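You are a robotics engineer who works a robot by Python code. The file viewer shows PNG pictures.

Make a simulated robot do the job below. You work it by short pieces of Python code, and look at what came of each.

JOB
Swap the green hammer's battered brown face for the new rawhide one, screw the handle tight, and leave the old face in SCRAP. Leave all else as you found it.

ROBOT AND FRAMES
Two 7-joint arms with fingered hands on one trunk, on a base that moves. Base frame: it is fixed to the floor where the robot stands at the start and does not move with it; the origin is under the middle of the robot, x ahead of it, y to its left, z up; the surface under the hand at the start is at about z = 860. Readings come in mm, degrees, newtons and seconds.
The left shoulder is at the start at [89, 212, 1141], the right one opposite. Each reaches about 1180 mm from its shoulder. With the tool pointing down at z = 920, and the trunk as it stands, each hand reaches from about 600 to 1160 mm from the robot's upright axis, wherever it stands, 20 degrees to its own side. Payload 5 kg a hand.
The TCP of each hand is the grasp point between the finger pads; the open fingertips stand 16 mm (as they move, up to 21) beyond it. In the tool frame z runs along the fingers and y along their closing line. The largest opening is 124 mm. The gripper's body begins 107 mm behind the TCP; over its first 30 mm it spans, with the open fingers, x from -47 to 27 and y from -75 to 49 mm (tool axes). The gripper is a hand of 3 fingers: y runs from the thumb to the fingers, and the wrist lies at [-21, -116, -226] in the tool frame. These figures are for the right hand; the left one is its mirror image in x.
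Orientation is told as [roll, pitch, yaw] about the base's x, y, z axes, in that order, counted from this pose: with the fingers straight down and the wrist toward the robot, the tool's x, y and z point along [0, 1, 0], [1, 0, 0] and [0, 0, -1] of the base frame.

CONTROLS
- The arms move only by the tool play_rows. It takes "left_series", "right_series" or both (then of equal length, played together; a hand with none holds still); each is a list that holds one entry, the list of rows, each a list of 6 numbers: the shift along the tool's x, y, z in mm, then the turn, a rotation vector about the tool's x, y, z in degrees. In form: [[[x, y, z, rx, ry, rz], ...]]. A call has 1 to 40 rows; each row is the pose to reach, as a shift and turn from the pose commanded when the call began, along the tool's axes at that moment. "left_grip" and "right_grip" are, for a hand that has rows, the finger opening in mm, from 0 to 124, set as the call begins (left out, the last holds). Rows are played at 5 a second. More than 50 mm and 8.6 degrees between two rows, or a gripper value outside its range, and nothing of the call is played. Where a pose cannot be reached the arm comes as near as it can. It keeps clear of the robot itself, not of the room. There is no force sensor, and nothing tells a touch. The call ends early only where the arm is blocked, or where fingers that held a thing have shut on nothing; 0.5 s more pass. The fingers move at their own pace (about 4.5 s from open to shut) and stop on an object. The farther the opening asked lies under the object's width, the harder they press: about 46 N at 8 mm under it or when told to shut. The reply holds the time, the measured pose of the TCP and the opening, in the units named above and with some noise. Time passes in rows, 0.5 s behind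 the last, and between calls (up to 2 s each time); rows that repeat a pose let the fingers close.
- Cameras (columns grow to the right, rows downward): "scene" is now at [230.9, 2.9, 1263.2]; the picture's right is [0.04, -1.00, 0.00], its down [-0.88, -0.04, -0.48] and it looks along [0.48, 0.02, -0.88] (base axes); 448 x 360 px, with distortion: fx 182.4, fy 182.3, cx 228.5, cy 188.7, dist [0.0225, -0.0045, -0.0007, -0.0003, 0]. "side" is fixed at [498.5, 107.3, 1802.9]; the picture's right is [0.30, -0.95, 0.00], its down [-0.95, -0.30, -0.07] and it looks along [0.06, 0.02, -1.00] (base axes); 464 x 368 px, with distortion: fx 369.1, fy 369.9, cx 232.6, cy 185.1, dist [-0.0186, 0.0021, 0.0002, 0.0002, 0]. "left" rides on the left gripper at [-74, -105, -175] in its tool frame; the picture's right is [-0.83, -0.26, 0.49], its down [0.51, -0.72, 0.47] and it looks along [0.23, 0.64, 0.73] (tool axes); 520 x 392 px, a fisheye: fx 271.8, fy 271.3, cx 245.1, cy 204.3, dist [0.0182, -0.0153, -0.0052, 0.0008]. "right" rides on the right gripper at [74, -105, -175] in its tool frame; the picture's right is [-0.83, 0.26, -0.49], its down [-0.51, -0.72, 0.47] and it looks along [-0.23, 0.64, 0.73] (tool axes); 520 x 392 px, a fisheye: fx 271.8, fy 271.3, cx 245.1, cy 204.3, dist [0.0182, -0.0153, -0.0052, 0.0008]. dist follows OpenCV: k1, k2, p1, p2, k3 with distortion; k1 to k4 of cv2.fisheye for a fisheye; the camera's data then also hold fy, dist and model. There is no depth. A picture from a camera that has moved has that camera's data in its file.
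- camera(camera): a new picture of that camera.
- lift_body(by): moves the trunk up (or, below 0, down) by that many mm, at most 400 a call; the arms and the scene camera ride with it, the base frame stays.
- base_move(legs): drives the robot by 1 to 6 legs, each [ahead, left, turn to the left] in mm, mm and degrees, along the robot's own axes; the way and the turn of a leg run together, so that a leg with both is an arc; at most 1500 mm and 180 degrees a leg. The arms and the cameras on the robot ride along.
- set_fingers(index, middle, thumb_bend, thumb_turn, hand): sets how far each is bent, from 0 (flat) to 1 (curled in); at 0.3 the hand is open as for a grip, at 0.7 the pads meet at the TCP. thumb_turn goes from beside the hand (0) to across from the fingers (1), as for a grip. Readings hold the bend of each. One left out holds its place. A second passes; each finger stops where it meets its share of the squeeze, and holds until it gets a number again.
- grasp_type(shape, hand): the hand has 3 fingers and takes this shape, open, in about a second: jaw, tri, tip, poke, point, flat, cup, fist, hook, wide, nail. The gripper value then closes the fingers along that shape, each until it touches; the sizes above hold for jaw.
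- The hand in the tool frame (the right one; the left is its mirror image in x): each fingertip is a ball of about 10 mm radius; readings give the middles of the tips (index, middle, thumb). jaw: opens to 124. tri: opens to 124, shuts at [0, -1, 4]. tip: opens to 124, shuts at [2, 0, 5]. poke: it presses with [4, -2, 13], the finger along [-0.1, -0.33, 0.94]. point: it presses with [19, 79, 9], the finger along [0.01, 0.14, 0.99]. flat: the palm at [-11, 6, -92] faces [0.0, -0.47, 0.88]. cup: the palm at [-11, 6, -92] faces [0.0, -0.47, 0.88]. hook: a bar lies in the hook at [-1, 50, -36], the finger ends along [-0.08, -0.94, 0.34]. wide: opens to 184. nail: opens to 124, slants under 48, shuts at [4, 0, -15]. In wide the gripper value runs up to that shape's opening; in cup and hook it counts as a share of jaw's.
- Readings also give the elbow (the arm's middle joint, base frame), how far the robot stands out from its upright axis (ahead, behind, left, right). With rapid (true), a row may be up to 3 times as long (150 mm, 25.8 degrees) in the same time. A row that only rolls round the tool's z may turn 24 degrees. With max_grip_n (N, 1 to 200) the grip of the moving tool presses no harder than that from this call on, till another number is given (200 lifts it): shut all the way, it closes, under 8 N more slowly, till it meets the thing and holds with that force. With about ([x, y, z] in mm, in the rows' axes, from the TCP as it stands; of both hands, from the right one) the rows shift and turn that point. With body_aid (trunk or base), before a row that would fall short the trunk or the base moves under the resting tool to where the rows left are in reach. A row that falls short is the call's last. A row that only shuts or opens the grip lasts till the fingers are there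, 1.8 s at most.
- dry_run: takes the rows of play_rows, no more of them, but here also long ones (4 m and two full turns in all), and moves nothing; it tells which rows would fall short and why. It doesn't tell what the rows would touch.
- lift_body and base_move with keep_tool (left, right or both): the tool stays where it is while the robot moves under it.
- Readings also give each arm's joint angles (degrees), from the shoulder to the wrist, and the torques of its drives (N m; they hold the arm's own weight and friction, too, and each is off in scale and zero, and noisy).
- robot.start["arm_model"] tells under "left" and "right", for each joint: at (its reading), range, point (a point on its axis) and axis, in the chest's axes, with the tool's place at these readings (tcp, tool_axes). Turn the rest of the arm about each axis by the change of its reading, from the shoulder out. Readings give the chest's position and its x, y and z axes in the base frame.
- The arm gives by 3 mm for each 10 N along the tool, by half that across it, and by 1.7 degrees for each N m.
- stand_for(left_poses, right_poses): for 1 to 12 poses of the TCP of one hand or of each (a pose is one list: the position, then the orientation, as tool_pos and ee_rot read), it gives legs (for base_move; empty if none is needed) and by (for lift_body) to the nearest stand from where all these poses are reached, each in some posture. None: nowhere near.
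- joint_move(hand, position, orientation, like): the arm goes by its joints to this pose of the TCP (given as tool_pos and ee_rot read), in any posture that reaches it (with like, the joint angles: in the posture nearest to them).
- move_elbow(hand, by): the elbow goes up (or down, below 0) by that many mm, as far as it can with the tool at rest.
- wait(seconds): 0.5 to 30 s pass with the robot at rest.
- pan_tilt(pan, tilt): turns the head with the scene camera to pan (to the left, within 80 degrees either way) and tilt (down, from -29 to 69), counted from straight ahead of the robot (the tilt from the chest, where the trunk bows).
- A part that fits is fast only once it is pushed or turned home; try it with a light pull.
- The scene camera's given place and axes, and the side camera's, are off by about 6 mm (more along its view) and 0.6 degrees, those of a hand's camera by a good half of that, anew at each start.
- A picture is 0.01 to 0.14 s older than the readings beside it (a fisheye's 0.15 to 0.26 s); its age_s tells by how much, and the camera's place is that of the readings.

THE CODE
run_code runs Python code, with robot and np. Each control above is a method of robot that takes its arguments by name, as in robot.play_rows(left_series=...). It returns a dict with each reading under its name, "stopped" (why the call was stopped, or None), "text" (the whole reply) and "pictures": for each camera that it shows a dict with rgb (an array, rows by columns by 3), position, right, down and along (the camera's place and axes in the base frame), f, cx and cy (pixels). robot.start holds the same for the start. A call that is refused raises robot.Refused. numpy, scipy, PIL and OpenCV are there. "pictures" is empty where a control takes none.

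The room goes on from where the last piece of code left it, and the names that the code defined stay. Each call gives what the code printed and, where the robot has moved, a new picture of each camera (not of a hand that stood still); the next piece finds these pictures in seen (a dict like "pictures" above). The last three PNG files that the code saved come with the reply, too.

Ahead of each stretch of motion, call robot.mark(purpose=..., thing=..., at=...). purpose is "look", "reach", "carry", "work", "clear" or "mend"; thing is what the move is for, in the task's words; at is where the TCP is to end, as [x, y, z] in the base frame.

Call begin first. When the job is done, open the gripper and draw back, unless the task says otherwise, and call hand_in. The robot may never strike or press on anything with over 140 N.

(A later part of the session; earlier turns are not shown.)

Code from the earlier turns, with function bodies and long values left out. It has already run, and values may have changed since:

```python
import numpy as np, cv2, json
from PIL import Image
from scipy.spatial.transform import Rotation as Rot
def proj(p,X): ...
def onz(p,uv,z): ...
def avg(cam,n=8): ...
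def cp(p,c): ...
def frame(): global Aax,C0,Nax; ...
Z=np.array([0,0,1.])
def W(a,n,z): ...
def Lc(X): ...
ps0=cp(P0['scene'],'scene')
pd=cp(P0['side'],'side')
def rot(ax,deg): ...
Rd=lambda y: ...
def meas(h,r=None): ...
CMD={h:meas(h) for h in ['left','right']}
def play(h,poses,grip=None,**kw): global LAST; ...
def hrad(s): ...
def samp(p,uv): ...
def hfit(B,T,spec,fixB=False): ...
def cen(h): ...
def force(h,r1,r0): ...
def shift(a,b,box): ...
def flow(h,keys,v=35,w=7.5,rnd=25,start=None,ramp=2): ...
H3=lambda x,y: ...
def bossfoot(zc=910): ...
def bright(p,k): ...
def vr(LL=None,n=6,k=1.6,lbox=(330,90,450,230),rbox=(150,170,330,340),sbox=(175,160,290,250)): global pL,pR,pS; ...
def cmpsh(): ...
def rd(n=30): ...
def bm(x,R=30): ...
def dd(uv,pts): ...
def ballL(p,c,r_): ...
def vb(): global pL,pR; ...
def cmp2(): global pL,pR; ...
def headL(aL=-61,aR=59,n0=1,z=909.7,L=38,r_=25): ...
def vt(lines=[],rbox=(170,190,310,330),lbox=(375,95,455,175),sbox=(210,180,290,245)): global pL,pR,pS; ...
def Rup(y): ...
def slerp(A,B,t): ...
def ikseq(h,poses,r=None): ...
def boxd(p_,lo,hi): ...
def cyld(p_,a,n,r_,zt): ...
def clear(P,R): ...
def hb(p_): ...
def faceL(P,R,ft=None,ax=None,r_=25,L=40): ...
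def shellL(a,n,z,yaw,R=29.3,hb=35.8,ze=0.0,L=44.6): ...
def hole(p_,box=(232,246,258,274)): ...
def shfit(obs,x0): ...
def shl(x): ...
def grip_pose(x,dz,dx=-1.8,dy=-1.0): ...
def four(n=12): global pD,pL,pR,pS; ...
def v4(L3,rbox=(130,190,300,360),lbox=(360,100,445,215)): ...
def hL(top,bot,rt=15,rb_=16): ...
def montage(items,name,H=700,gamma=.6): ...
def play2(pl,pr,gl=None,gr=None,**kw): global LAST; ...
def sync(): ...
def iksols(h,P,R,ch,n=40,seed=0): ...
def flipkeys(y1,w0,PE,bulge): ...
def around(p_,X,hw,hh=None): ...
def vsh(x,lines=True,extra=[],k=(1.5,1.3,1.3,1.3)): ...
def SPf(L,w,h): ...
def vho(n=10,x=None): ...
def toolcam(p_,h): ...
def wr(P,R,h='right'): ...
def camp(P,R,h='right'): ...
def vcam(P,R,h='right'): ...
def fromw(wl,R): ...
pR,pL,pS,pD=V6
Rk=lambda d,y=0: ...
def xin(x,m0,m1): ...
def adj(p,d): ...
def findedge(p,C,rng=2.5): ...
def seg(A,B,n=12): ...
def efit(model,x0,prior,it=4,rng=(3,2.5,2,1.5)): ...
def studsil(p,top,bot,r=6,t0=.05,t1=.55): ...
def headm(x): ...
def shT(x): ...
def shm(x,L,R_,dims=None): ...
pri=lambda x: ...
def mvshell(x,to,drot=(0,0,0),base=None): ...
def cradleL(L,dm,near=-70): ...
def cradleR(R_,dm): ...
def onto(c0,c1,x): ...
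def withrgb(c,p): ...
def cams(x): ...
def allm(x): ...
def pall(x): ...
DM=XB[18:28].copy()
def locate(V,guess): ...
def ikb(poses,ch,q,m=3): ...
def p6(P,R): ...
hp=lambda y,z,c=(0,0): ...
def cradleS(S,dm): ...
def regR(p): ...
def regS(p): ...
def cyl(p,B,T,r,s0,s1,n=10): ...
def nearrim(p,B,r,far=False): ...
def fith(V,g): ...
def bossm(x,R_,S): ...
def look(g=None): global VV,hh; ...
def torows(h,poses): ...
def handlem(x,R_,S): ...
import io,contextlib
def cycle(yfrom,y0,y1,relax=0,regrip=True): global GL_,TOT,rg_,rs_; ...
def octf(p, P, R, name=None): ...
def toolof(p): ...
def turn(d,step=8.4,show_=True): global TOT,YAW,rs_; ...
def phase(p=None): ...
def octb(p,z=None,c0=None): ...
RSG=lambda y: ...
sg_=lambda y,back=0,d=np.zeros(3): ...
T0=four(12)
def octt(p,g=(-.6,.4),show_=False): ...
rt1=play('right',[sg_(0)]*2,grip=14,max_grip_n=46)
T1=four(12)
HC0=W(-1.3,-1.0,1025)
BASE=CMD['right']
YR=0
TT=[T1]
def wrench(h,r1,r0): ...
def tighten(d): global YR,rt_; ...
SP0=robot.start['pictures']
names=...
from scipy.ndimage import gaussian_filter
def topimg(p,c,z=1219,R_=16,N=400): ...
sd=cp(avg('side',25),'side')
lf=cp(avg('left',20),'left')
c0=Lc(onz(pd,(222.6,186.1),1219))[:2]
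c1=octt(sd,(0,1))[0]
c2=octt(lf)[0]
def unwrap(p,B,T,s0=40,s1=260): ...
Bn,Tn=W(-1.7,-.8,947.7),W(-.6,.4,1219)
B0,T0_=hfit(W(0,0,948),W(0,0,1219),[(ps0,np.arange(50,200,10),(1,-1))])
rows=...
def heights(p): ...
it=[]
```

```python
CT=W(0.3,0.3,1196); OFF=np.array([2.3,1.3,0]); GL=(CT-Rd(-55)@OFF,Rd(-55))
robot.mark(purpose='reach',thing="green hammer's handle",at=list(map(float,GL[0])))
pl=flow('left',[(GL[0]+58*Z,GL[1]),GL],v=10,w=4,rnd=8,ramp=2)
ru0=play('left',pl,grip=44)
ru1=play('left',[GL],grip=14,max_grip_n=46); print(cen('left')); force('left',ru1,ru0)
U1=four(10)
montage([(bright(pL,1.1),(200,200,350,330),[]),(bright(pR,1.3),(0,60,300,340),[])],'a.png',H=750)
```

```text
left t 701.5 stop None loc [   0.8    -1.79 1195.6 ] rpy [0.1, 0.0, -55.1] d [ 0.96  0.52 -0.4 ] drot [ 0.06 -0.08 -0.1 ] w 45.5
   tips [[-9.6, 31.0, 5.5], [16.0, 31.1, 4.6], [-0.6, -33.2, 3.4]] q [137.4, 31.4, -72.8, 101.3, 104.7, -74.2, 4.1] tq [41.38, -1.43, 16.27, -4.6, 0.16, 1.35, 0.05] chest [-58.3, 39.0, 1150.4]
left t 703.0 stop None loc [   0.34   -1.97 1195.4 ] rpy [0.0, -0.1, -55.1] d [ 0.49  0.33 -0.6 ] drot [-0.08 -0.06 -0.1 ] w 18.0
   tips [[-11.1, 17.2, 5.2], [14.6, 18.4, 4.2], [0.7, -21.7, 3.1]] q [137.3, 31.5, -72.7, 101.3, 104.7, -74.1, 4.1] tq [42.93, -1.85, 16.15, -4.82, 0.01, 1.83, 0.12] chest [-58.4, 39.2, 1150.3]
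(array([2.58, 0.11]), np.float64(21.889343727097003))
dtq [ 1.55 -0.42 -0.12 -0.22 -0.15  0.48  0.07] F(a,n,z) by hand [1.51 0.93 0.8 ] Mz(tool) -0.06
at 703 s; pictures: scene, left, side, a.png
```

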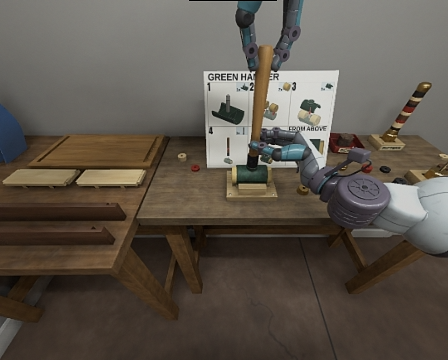

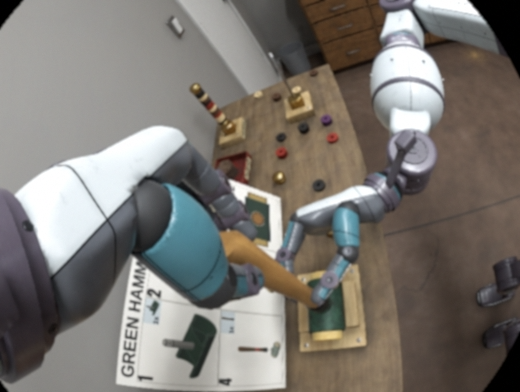

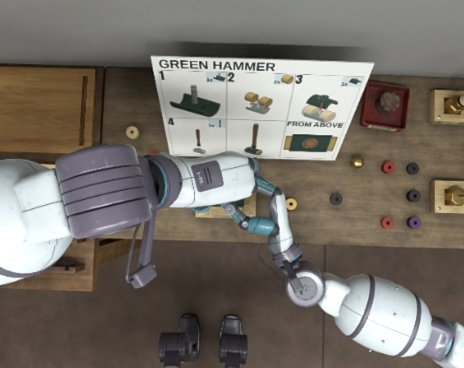

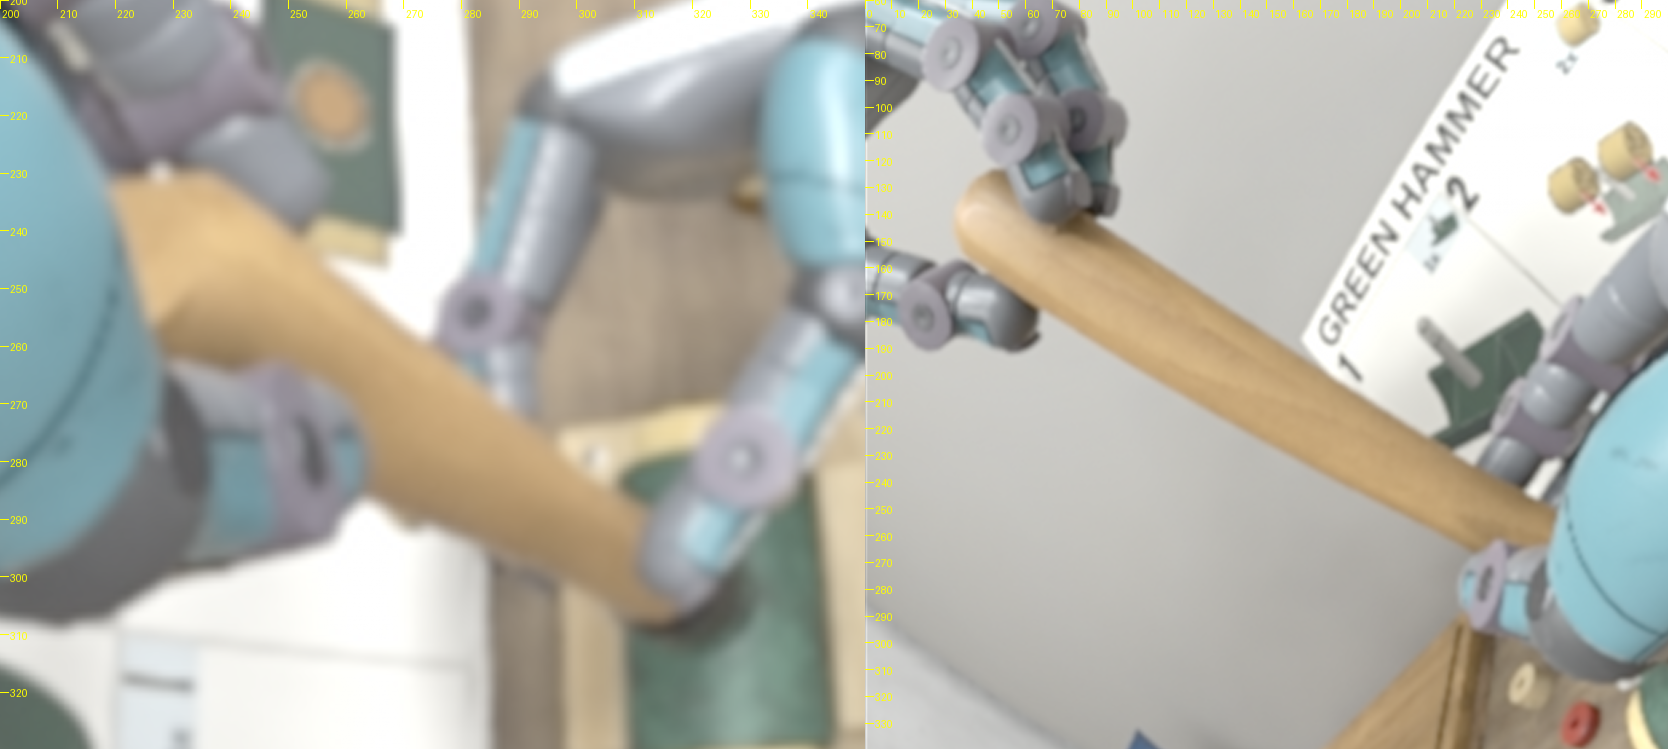

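```python
fR=lambda y:(HC0+rot(Z,y)@(BASE[0]-HC0),rot(Z,y)@BASE[1]); fL=lambda y:(CT-Rd(y)@OFF,Rd(y))
ds=[0,0,1.5,4.5,7.5,10.5,12]
prr=[fR(YR-d) for d in ds]; pll=[fL(-55-d) for d in ds]
t=robot.dry_run(left_series=[torows('left',pll)],right_series=[torows('right',prr)])['text']; print(t)
if t.startswith('every row'):
    robot.mark(purpose='work',thing="green hammer's handle",at=list(map(float,prr[-1][0])))
    ru2=play2(pll,prr,gl=8); YR-=12; print(cen('left')); force('left',ru2,ru1); print(wrench('right',ru2,rt1))
    U2=four(14)
    montage([(bright(pL,1.1),(200,200,350,330),[]),(bright(pR,1.3),(0,60,300,340),[])],'a.png',H=750)
    print('scene: top',shift(U1[2],U2[2],(250,75,272,120)),'head',shift(U1[2],U2[2],(229,163,273,182)),'plate',shift(U1[2],U2[2],(222,188,280,202)))
```

```text
every row is in reach
left fingertips at the last pose, as now bent (base frame): [[522.0, 109.0, 1192.0], [546.0, 118.0, 1193.0], [516.0, 150.0, 1194.0]]
right fingertips at the last pose, as now bent (base frame): [[543.0, 127.0, 1034.0], [544.0, 126.0, 1010.0], [507.0, 135.0, 1026.0]]
left t 704.8 stop None loc [  -0.97   -0.67 1195.5 ] rpy [-0.1, -0.1, -66.8] d [-0.28  1.48 -0.5 ] drot [-0.13  0.05  0.2 ] w 17.4
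   tips [[-10.9, 16.9, 5.2], [16.9, 18.5, 3.6], [0.7, -21.7, 3.1]] q [134.6, 29.9, -69.7, 97.7, 110.2, -77.2, -9.1] tq [44.03, -1.0, 16.64, -4.23, 0.33, 1.78, 0.06] chest [-58.0, 39.0, 1150.3]
right t 704.8 stop None loc [   2.31   -2.72 1026.5 ] rpy [90.0, 0.0, -16.5] d [-0.67  1.06  1.5 ] drot [0. 0. 1.] w 17.9
   tips [[9.5, 18.8, 4.6], [-13.9, 19.6, 4.8], [0.1, -18.5, 2.5]] q [100.2, 63.6, -87.7, 141.2, 156.8, 57.2, 4.2] tq [23.29, 8.69, 12.08, 9.73, -1.64, -0.77, -0.37] chest [-58.0, 39.0, 1150.3]
(array([4.  , 0.33]), np.float64(22.280210050517635))
dtq [ 1.1   0.85  0.49  0.59  0.32 -0.05 -0.06] F(a,n,z) by hand [-0.76 -1.01  1.44] Mz(tool) 0.13
[ -8.45 -10.37  -0.02  -1.49]
scene: top [-0.27 -0.04] head [-0.1   0.02] plate [-0.13  0.05]
at 705 s; pictures: scene, right, left, side, a.png
```

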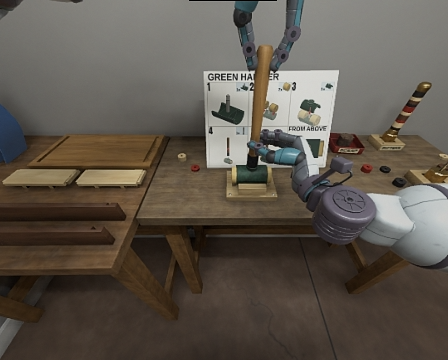

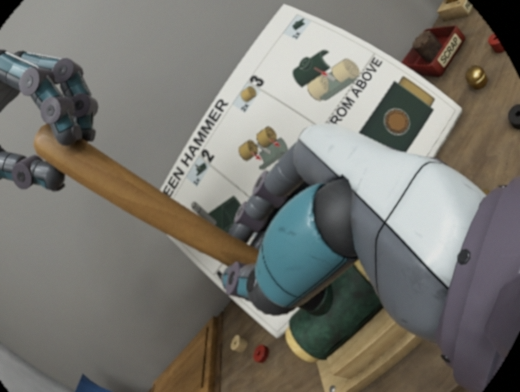

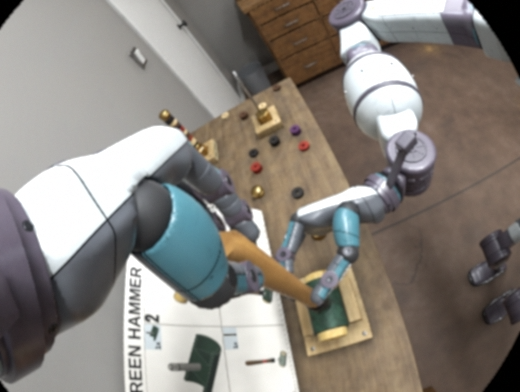

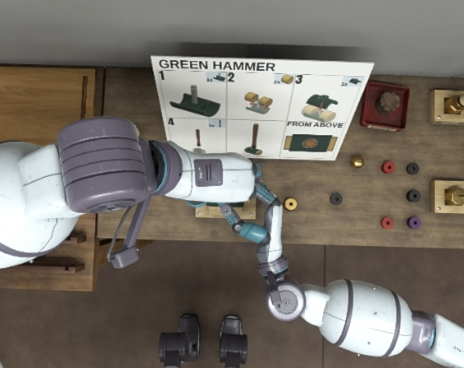

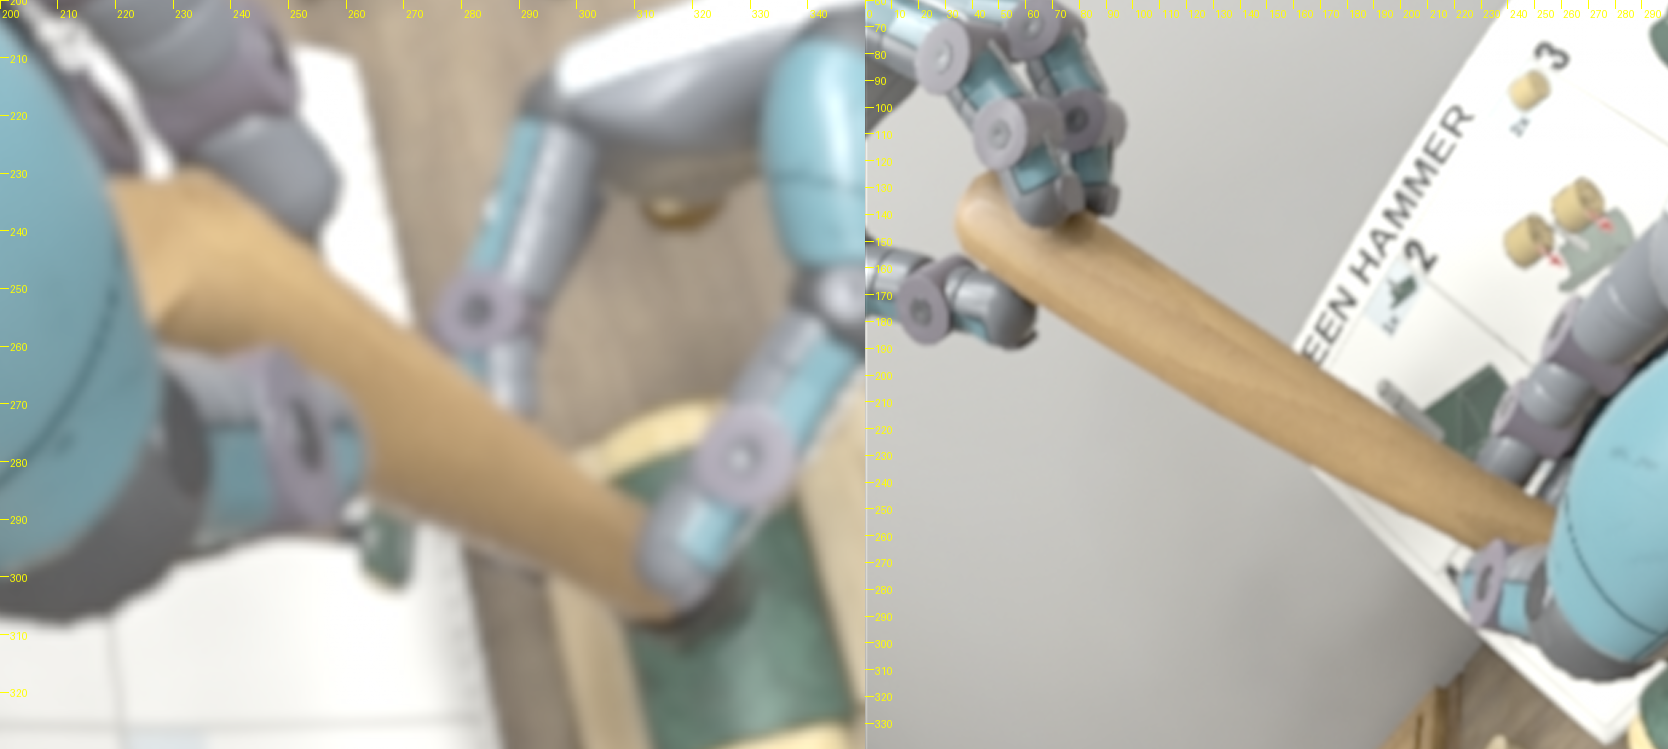

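```python
def unw2(p):
    with contextlib.redirect_stdout(io.StringIO()):
        v=Lc(p['position'])[:2]; e=np.array([-v[1],v[0]])/np.linalg.norm(v); mk=lambda x:(W(-1.7+e[0]*x[0],-.8+e[1]*x[0],947.7),W(e[0]*x[1],e[1]*x[1],1219))
        x=efit(lambda x:cyl(p,*mk(x),lambda s:hrad(s)+x[2],100,225,30),np.zeros(3),lambda x:.02*x,rng=(4,3,2,1.5))
    B,T=mk(x); ax=(T-B)/np.linalg.norm(T-B); th=np.radians(np.arange(-140,20,.5)); ss=np.arange(228,95,-.5)
    TH,SS=np.meshgrid(th,ss); nr=np.cos(TH).ravel()[:,None]*Aax+np.sin(TH).ravel()[:,None]*Nax
    pts=B+SS.ravel()[:,None]*ax+nr*(hrad(SS.ravel())-.2)[:,None]; v=p['position']-pts; v[:,2]=0; v/=np.linalg.norm(v,axis=1)[:,None]
    ok=((nr*v).sum(1)>.7).reshape(TH.shape); g=np.log(samp(p,proj(p,pts)).mean(1)).reshape(TH.shape)
    g=gaussian_filter(g,1.5)-gaussian_filter(g,(30,1.5)); return g,ok
def rel(a,b):
    sc=[]
    for k in range(-60,61):
        m=a[1]&np.roll(b[1],-k,1); sc.append(np.corrcoef(a[0][m],np.roll(b[0],-k,1)[m])[0,1])
    return (np.argmax(sc)-60)*.5,round(max(sc),2)
UW=[unw2(V[0]) for V in (T0,T1,TT[1],TT[2],U1,U2)]
print([rel(UW[i],UW[i+1]) for i in range(5)],rel(UW[1],UW[5]))
Image.fromarray(np.hstack([np.where(o,np.clip(128+g*3000,0,255),0) for g,o in UW]).astype(np.uint8)).save('a.png')
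montage([(bright(V[1],1.1),(208,215,268,275),[]) for V in (U1,U2)],'b.png',H=700,gamma=1.2)
```

```text
[(np.float64(-1.5), np.float64(0.75)), (np.float64(-1.0), np.float64(0.78)), (np.float64(-7.0), np.float64(0.91)), (np.float64(-1.5), np.float64(0.63)), (np.float64(-13.0), np.float64(0.84))] (np.float64(-18.5), np.float64(0.36))
at 705 s; pictures: a.png, b.png
```

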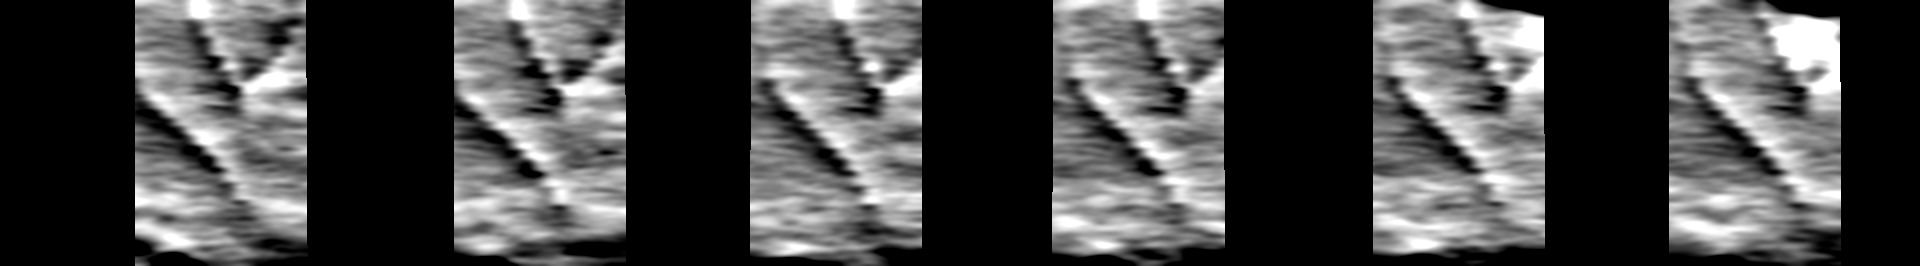

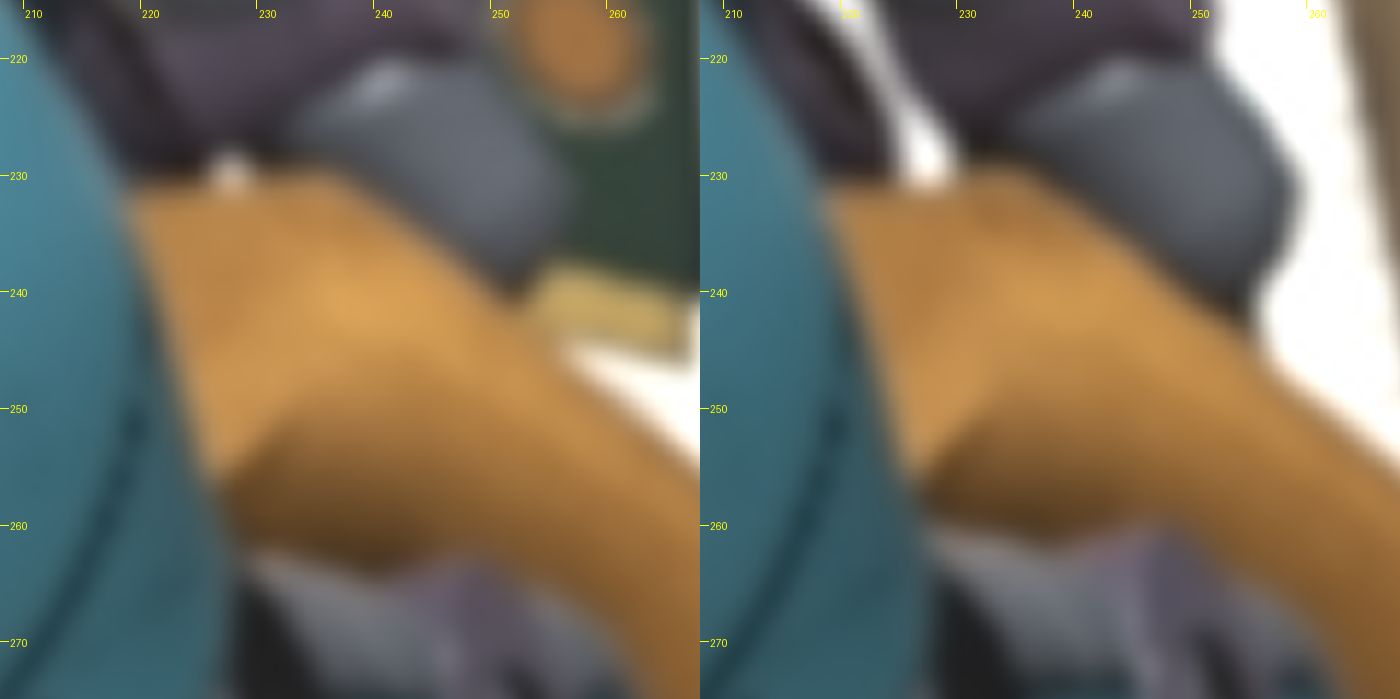

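```python
YL=-67; US=[U2]
def both(d):
    global YR,YL,ru_
    n=int(np.ceil(d/3))+1; w=np.ones(n); w[0]=w[-1]=.5; ds=d*np.cumsum(w)/w.sum()
    prr=[fR(YR-x) for x in ds]; pll=[fL(YL-x) for x in ds]
    t=robot.dry_run(left_series=[torows('left',pll)],right_series=[torows('right',prr)])['text']
    if not t.startswith('every row'): print(t); return None
    robot.mark(purpose='work',thing="green hammer's handle",at=list(map(float,prr[-1][0])))
    ru_=play2(pll,prr); YR-=d; YL-=d; print(cen('left'))
    U=four(14); US.append(U); UW.append(unw2(U[0])); k=rel(UW[-2],UW[-1])
    lag=[np.degrees(Rot.from_matrix(meas(h)[1]@CMD[h][1].T).as_rotvec())[2].round(2) for h in ('left','right')]
    print('hands turned',d,'handle',k,'lag',lag,'scene: top',shift(U1[2],U[2],(250,75,272,120)),'head',shift(U1[2],U[2],(229,163,273,182)),'plate',shift(U1[2],U[2],(222,188,280,202)))
    montage([(bright(pL,1.1),(200,200,350,330),[]),(bright(pR,1.3),(0,60,300,340),[])],'a.png',H=750)
    Image.fromarray(np.hstack([np.where(o,np.clip(128+g*3000,0,255),0) for g,o in UW[-4:]]).astype(np.uint8)).save('b.png')
    return k[0]
both(15)
```

```text
left t 706.5 stop None loc [  -0.85   -1.74 1196.1 ] rpy [-0.2, 0.0, -81.8] d [0.44 0.07 0.1 ] drot [-0.03  0.2   0.2 ] w 17.9
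   tips [[-9.5, 19.9, 5.5], [15.3, 16.4, 4.4], [-3.1, -21.5, 2.9]] q [132.6, 27.0, -67.2, 92.6, 116.8, -82.8, -25.0] tq [44.28, 0.65, 16.25, -4.24, 0.12, 1.25, -0.14] chest [-56.3, 39.9, 1150.2]
right t 706.5 stop None loc [  -0.19   -0.89 1026.2 ] rpy [89.9, -0.1, -31.9] d [-2.31  3.9   1.2 ] drot [-0.14 -0.03  0.6 ] w 17.8
   tips [[8.7, 16.4, 4.6], [-16.1, 17.6, 3.9], [0.9, -21.0, 2.9]] q [98.9, 54.1, -87.5, 143.5, 157.6, 83.3, -1.3] tq [24.05, 7.62, 11.66, 10.68, -1.43, -0.34, -0.2] chest [-56.3, 39.9, 1150.2]
(array([0.37, 0.23]), np.float64(22.006767006745136))
hands turned 15 handle (np.float64(-7.5), np.float64(0.95)) lag [np.float64(0.2), np.float64(0.6)] scene: top [ 0.07 -0.63] head [ 0.07 -0.08] plate [-0.02 -0.12]
at 706 s; pictures: scene, right, left, side, a.png, b.png
```

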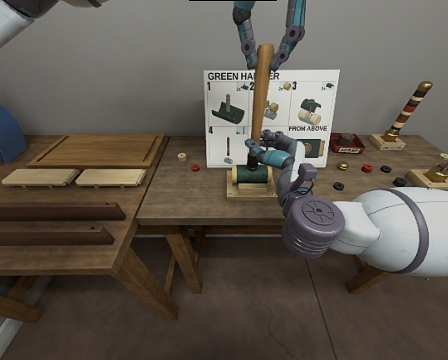

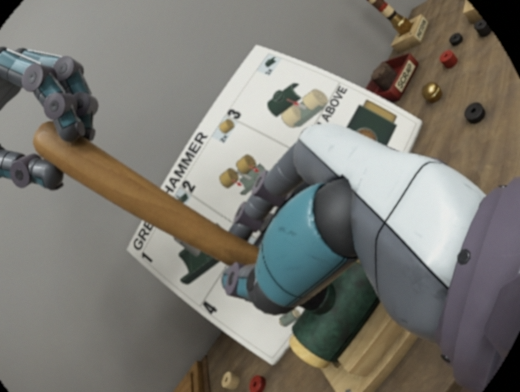

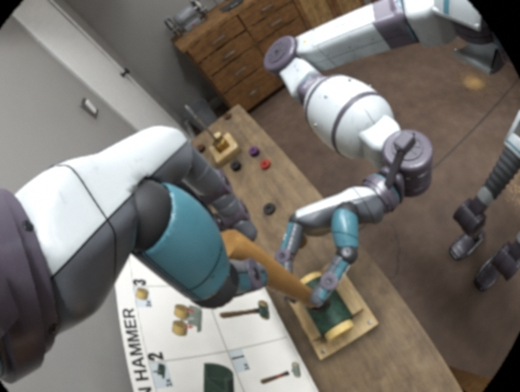

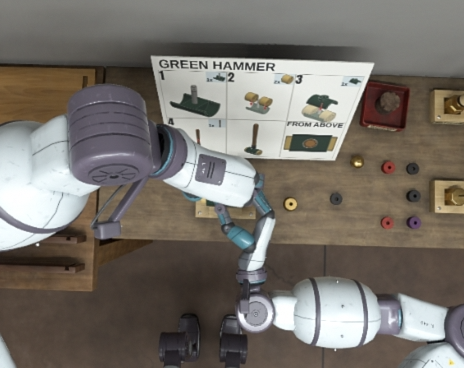

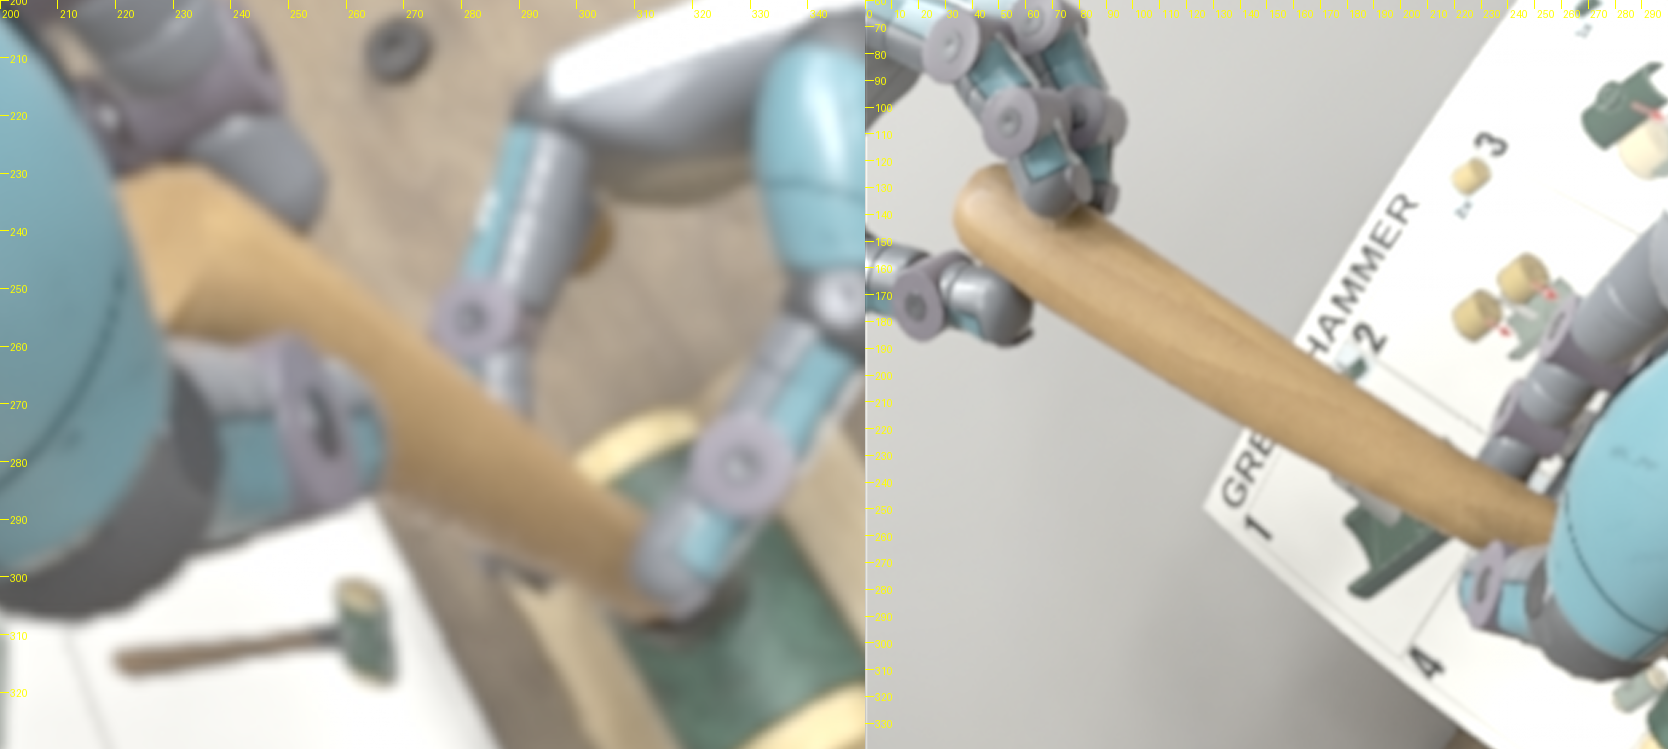

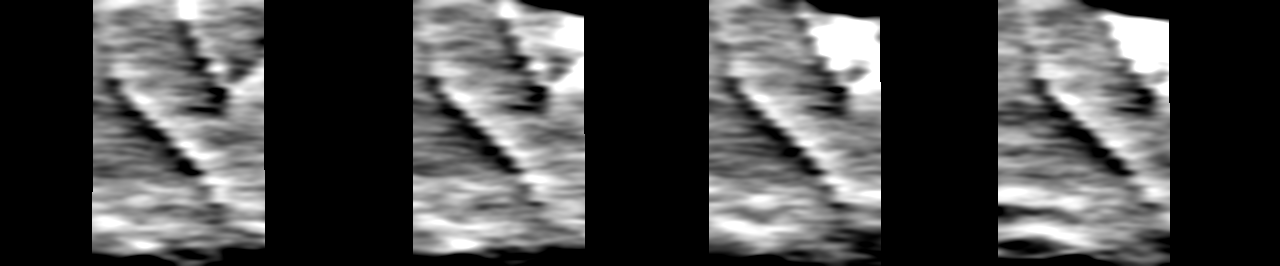

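```python
both(10)
```

```text
left t 707.9 stop None loc [  -1.29   -1.83 1196.3 ] rpy [0.0, -0.4, -91.6] d [ 0.35 -0.33  0.3 ] drot [-0.4   0.01  0.4 ] w 16.9
   tips [[-6.1, 19.8, 4.3], [16.3, 15.7, 4.1], [-6.4, -20.1, 3.5]] q [131.0, 25.0, -65.5, 89.4, 120.1, -87.2, -34.4] tq [45.02, 0.86, 15.75, -3.38, 0.24, 1.23, -0.34] chest [-56.7, 40.6, 1149.9]
right t 707.9 stop None loc [  -1.31   -0.06 1024.7 ] rpy [90.0, -0.1, -41.4] d [-2.72  5.27 -0.3 ] drot [-0.07 -0.07  1.1 ] w 18.0
   tips [[8.7, 16.4, 4.6], [-14.1, 18.9, 4.0], [1.5, -18.7, 1.9]] q [96.3, 46.9, -85.7, 142.7, 155.5, 98.0, -5.1] tq [27.33, 7.55, 12.28, 10.02, -2.13, 0.86, 0.03] chest [-56.7, 40.6, 1149.9]
(array([ 1.81, -0.21]), np.float64(21.518216198610585))
hands turned 10 handle (np.float64(-1.0), np.float64(0.86)) lag [np.float64(0.4), np.float64(1.1)] scene: top [ 0.16 -0.5 ] head [ 0.04 -0.16] plate [-0.29 -0.16]
at 708 s; pictures: scene, right, left, side, a.png, b.png
```

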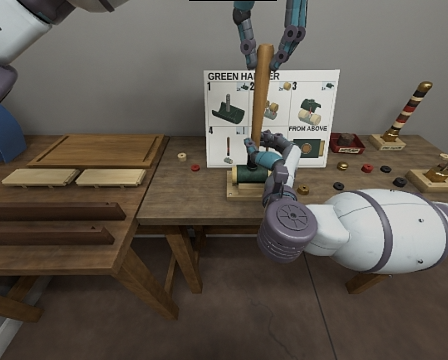

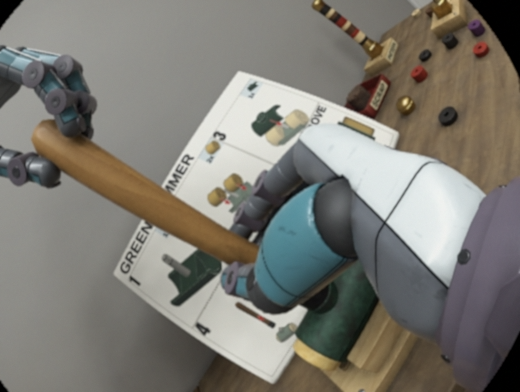

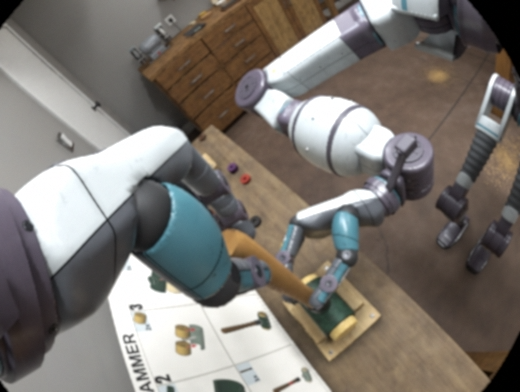

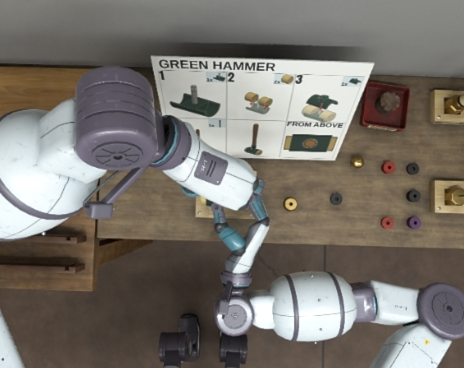

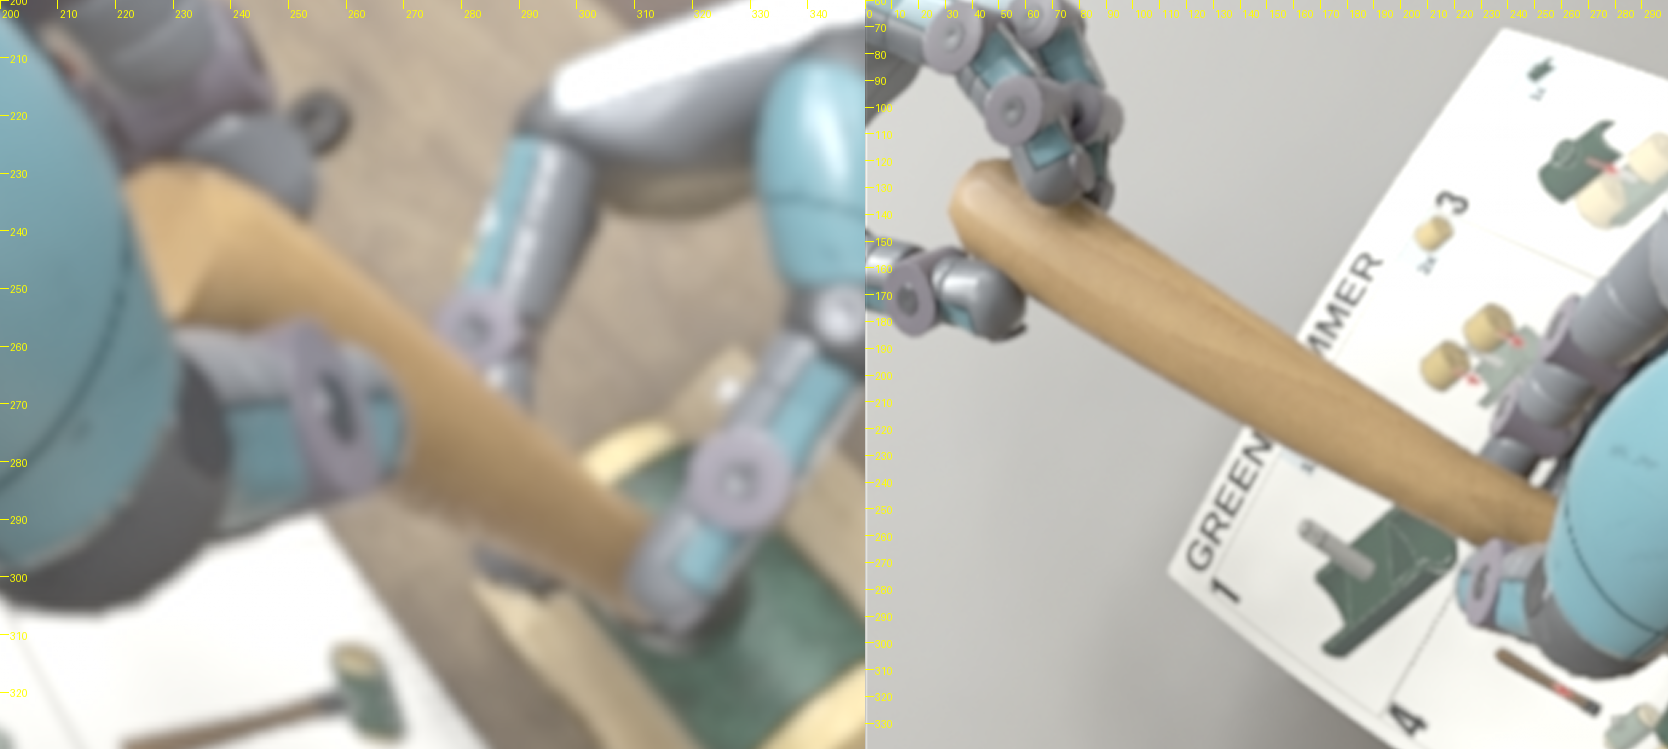

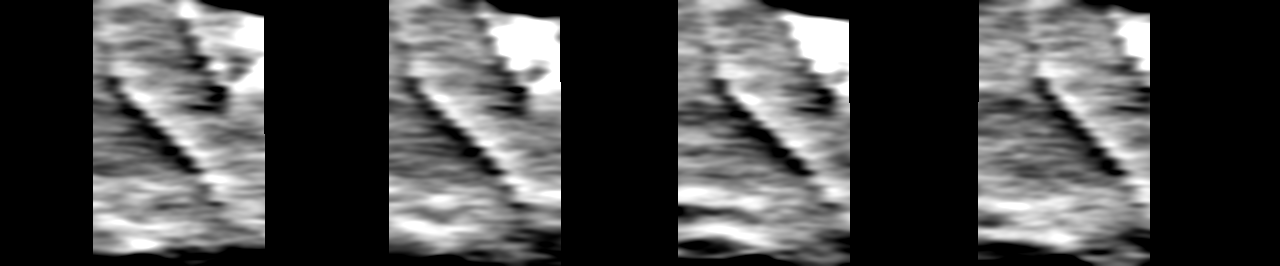

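```python
HC=HC0.copy()
pr=flow('right',[sg_(-38,4),sg_(-20,55),sg_(-8,185)],v=18,w=5,rnd=14,ramp=2)
t=robot.dry_run(right_series=[torows('right',pr)])['text']; print(t)
robot.mark(purpose='clear',thing="green hammer's handle",at=list(map(float,pr[-1][0])))
r=play2([CMD['left']]*2,[CMD['right']]*2,gl=15,gr=80,max_grip_n=12)
print(cen('left'))
if t.startswith('every row') and r['right_width']>32 and not r['stopped']:
    r=play('right',pr)
U=four(12); UW.append(unw2(U[0]))
S_=regS(U[2]); y0=np.r_[-1.6,-.8,947.5,0,0,15,0]
y=efit(lambda x:cyl(S_,W(*x[:3]),W(x[3],x[4],1219),hrad,50,225,20)+cyl(U[0],W(*x[:3]),W(x[3],x[4],1219),hrad,110,225,20)+cyl(U[1],W(*x[:3]),W(x[3],x[4],1219),hrad,50,180,20),y0,lambda x:.3*(x-y0)/np.r_[1,1,.1,5,5,1,1]); print(y.round(1))
montage([(bright(pL,1.1),(200,200,370,370),[]),(bright(pS,1.1),(170,30,340,210),[])],'a.png',H=800)
```

```text
every row is in reach
right fingertips at the last pose, as now bent (base frame): [[567.0, -48.0, 1035.0], [569.0, -49.0, 1012.0], [532.0, -56.0, 1027.0]]
left t 710.3 stop None loc [  -1.92   -1.86 1197.  ] rpy [-0.1, -0.4, -91.8] d [-0.29 -0.36  1.  ] drot [-0.4   0.11  0.2 ] w 20.6
   tips [[-8.0, 13.8, 4.0], [15.7, 20.7, 4.3], [1.4, -24.1, 2.6]] q [131.0, 24.9, -65.5, 89.1, 120.2, -87.4, -34.6] tq [45.77, -1.1, 15.99, -1.99, 1.24, 1.15, 0.1] chest [-57.2, 40.2, 1149.9]
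right t 710.3 stop None loc [  -0.96   -4.41 1025.7 ] rpy [90.0, 0.0, -42.3] d [-2.37  0.92  0.7 ] drot [-0.   0.   0.2] w 77.0
   tips [[7.2, 48.7, 4.0], [-14.8, 50.3, 4.3], [0.3, -51.4, 3.0]] q [96.1, 46.4, -85.7, 143.0, 155.1, 99.5, -5.4] tq [29.71, 8.39, 13.8, 7.6, -2.31, -0.16, -0.27] chest [-57.2, 40.2, 1149.9]
(array([ 9.45, -1.99]), np.float64(23.532458784867984))
right t 714.1 stop None loc [ 184.25  -26.21 1023.4 ] rpy [90.0, -0.1, 7.6] d [-1.65  0.79 -1.6 ] drot [ 0.01 -0.1   0.1 ] w 77.1
   tips [[7.2, 48.7, 4.0], [-14.8, 50.3, 4.3], [0.3, -51.4, 3.0]] q [86.9, 89.4, -72.0, 125.1, 50.8, 16.9, 116.8] tq [17.51, 20.08, 17.21, 3.83, -0.26, 1.91, -0.09] chest [-56.8, 39.3, 1149.5]
res [0.18, -0.07, 0.06, -0.2]
res [0.41, 0.16, -0.42, 0.05, -0.61, 0.14]
[ -2.2  -0.5 947.5   1.2   7.3  15.    0. ]
at 714 s; pictures: scene, right, left, side, a.png
```

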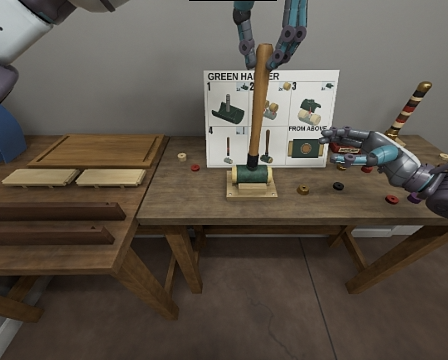

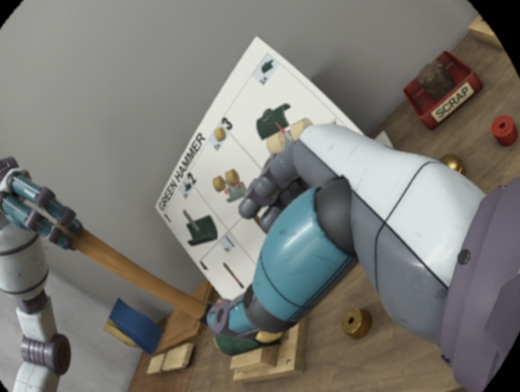

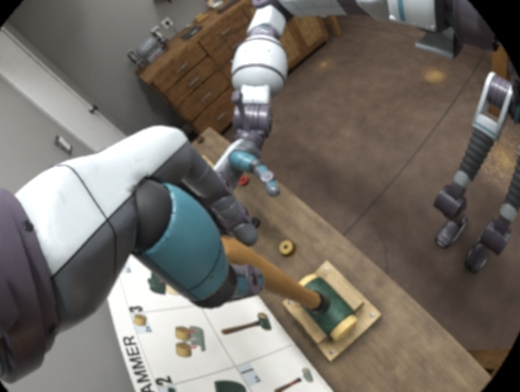

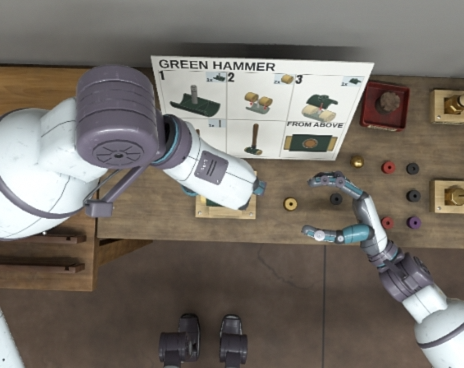

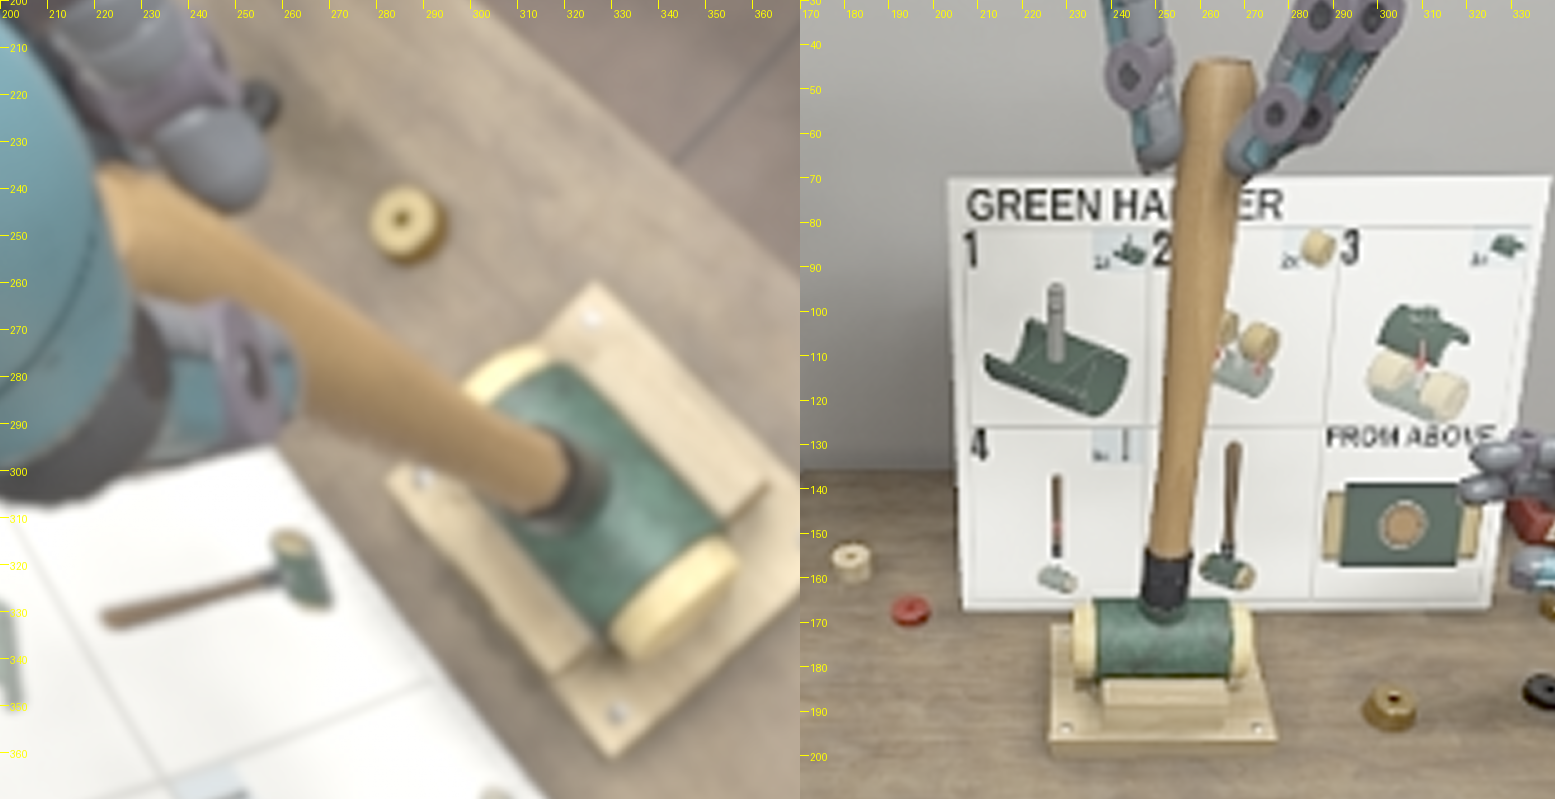

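```python
P,R=CMD['left']; v=-1.5*Aax-7.0*Nax
robot.mark(purpose='carry',thing="green hammer",at=list(map(float,P+v)))
r=play('left',[(P+v*t,R) for t in (.2,.5,.8,1)]); print(cen('left'))
P,R=CMD['left']; END=(W(-190,-50,1280),Rd(-30))
pl=flow('left',[(P+72*Z,R),END],v=22,w=6,rnd=14,ramp=3); pl.append(pl[-1])
t=robot.dry_run(left_series=[torows('left',pl)])['text']; print(t)
robot.mark(purpose='clear',thing="green hammer's handle",at=list(map(float,END[0])))
r=play('left',[CMD['left']]*2,grip=80)
if t.startswith('every row') and r['left_width']>45: r=play('left',pl)
FN=four(20)
montage([(bright(pR,1.3),around(pR,W(10,0,930),70),[]),(bright(pL,1.2),around(pL,W(0,0,930),45),[])],'a.png',H=850)
montage([(bright(pS,1.2),around(pS,W(0,0,935),30),[]),(bright(pD,1.2),(190,160,260,230),[])],'b.png',H=850)
Image.fromarray(cv2.resize(np.hstack([np.asarray(SP0['side']['rgb']),pD['rgb']]).astype(np.uint8),None,fx=2,fy=2,interpolation=cv2.INTER_CUBIC)).save('c.png')
```

```text
left t 715.1 stop None loc [  -3.3    -8.33 1196.4 ] rpy [0.1, -0.3, -92.0] d [-0.16  0.17  0.4 ] drot [-0.3  -0.09  0.  ] w 22.6
   tips [[-9.1, 14.4, 4.7], [15.7, 20.7, 4.3], [-0.3, -22.6, 2.8]] q [131.4, 25.5, -66.0, 90.2, 120.8, -86.9, -34.5] tq [45.26, 0.51, 17.0, -2.13, 1.26, 0.7, 0.26] chest [-57.0, 38.8, 1151.3]
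(array([ 8.03, -1.07]), np.float64(23.083473406925386))
every row is in reach
left fingertips at the last pose, as now bent (base frame): [[436.0, 284.0, 1276.0], [454.0, 302.0, 1275.0], [408.0, 311.0, 1277.0]]
left t 717.3 stop None loc [  -3.11   -9.52 1197.8 ] rpy [0.1, -0.3, -91.9] d [ 0.02 -1.02  1.8 ] drot [-0.3  -0.09  0.1 ] w 77.8
   tips [[-8.9, 50.5, 4.7], [15.1, 50.1, 5.2], [-0.2, -50.9, 2.8]] q [131.4, 25.5, -66.0, 90.2, 120.8, -86.9, -34.4] tq [44.64, -1.18, 15.31, -2.21, 0.98, 0.96, 0.14] chest [-57.4, 38.9, 1151.3]
left t 721.1 stop None loc [-189.9   -49.55 1280.2 ] rpy [0.0, -0.1, -30.0] d [0.1  0.45 0.2 ] drot [-0.05 -0.09  0.  ] w 77.8
   tips [[-8.9, 50.5, 4.7], [15.1, 50.1, 5.2], [-0.2, -50.9, 2.8]] q [147.0, 51.3, -70.3, 110.6, 105.9, -83.9, 21.2] tq [32.19, -7.68, 13.04, -7.21, -0.21, 1.19, 0.09] chest [-57.4, 39.2, 1150.8]
at 721 s; pictures: scene, left, side, a.png, b.png, c.png
```

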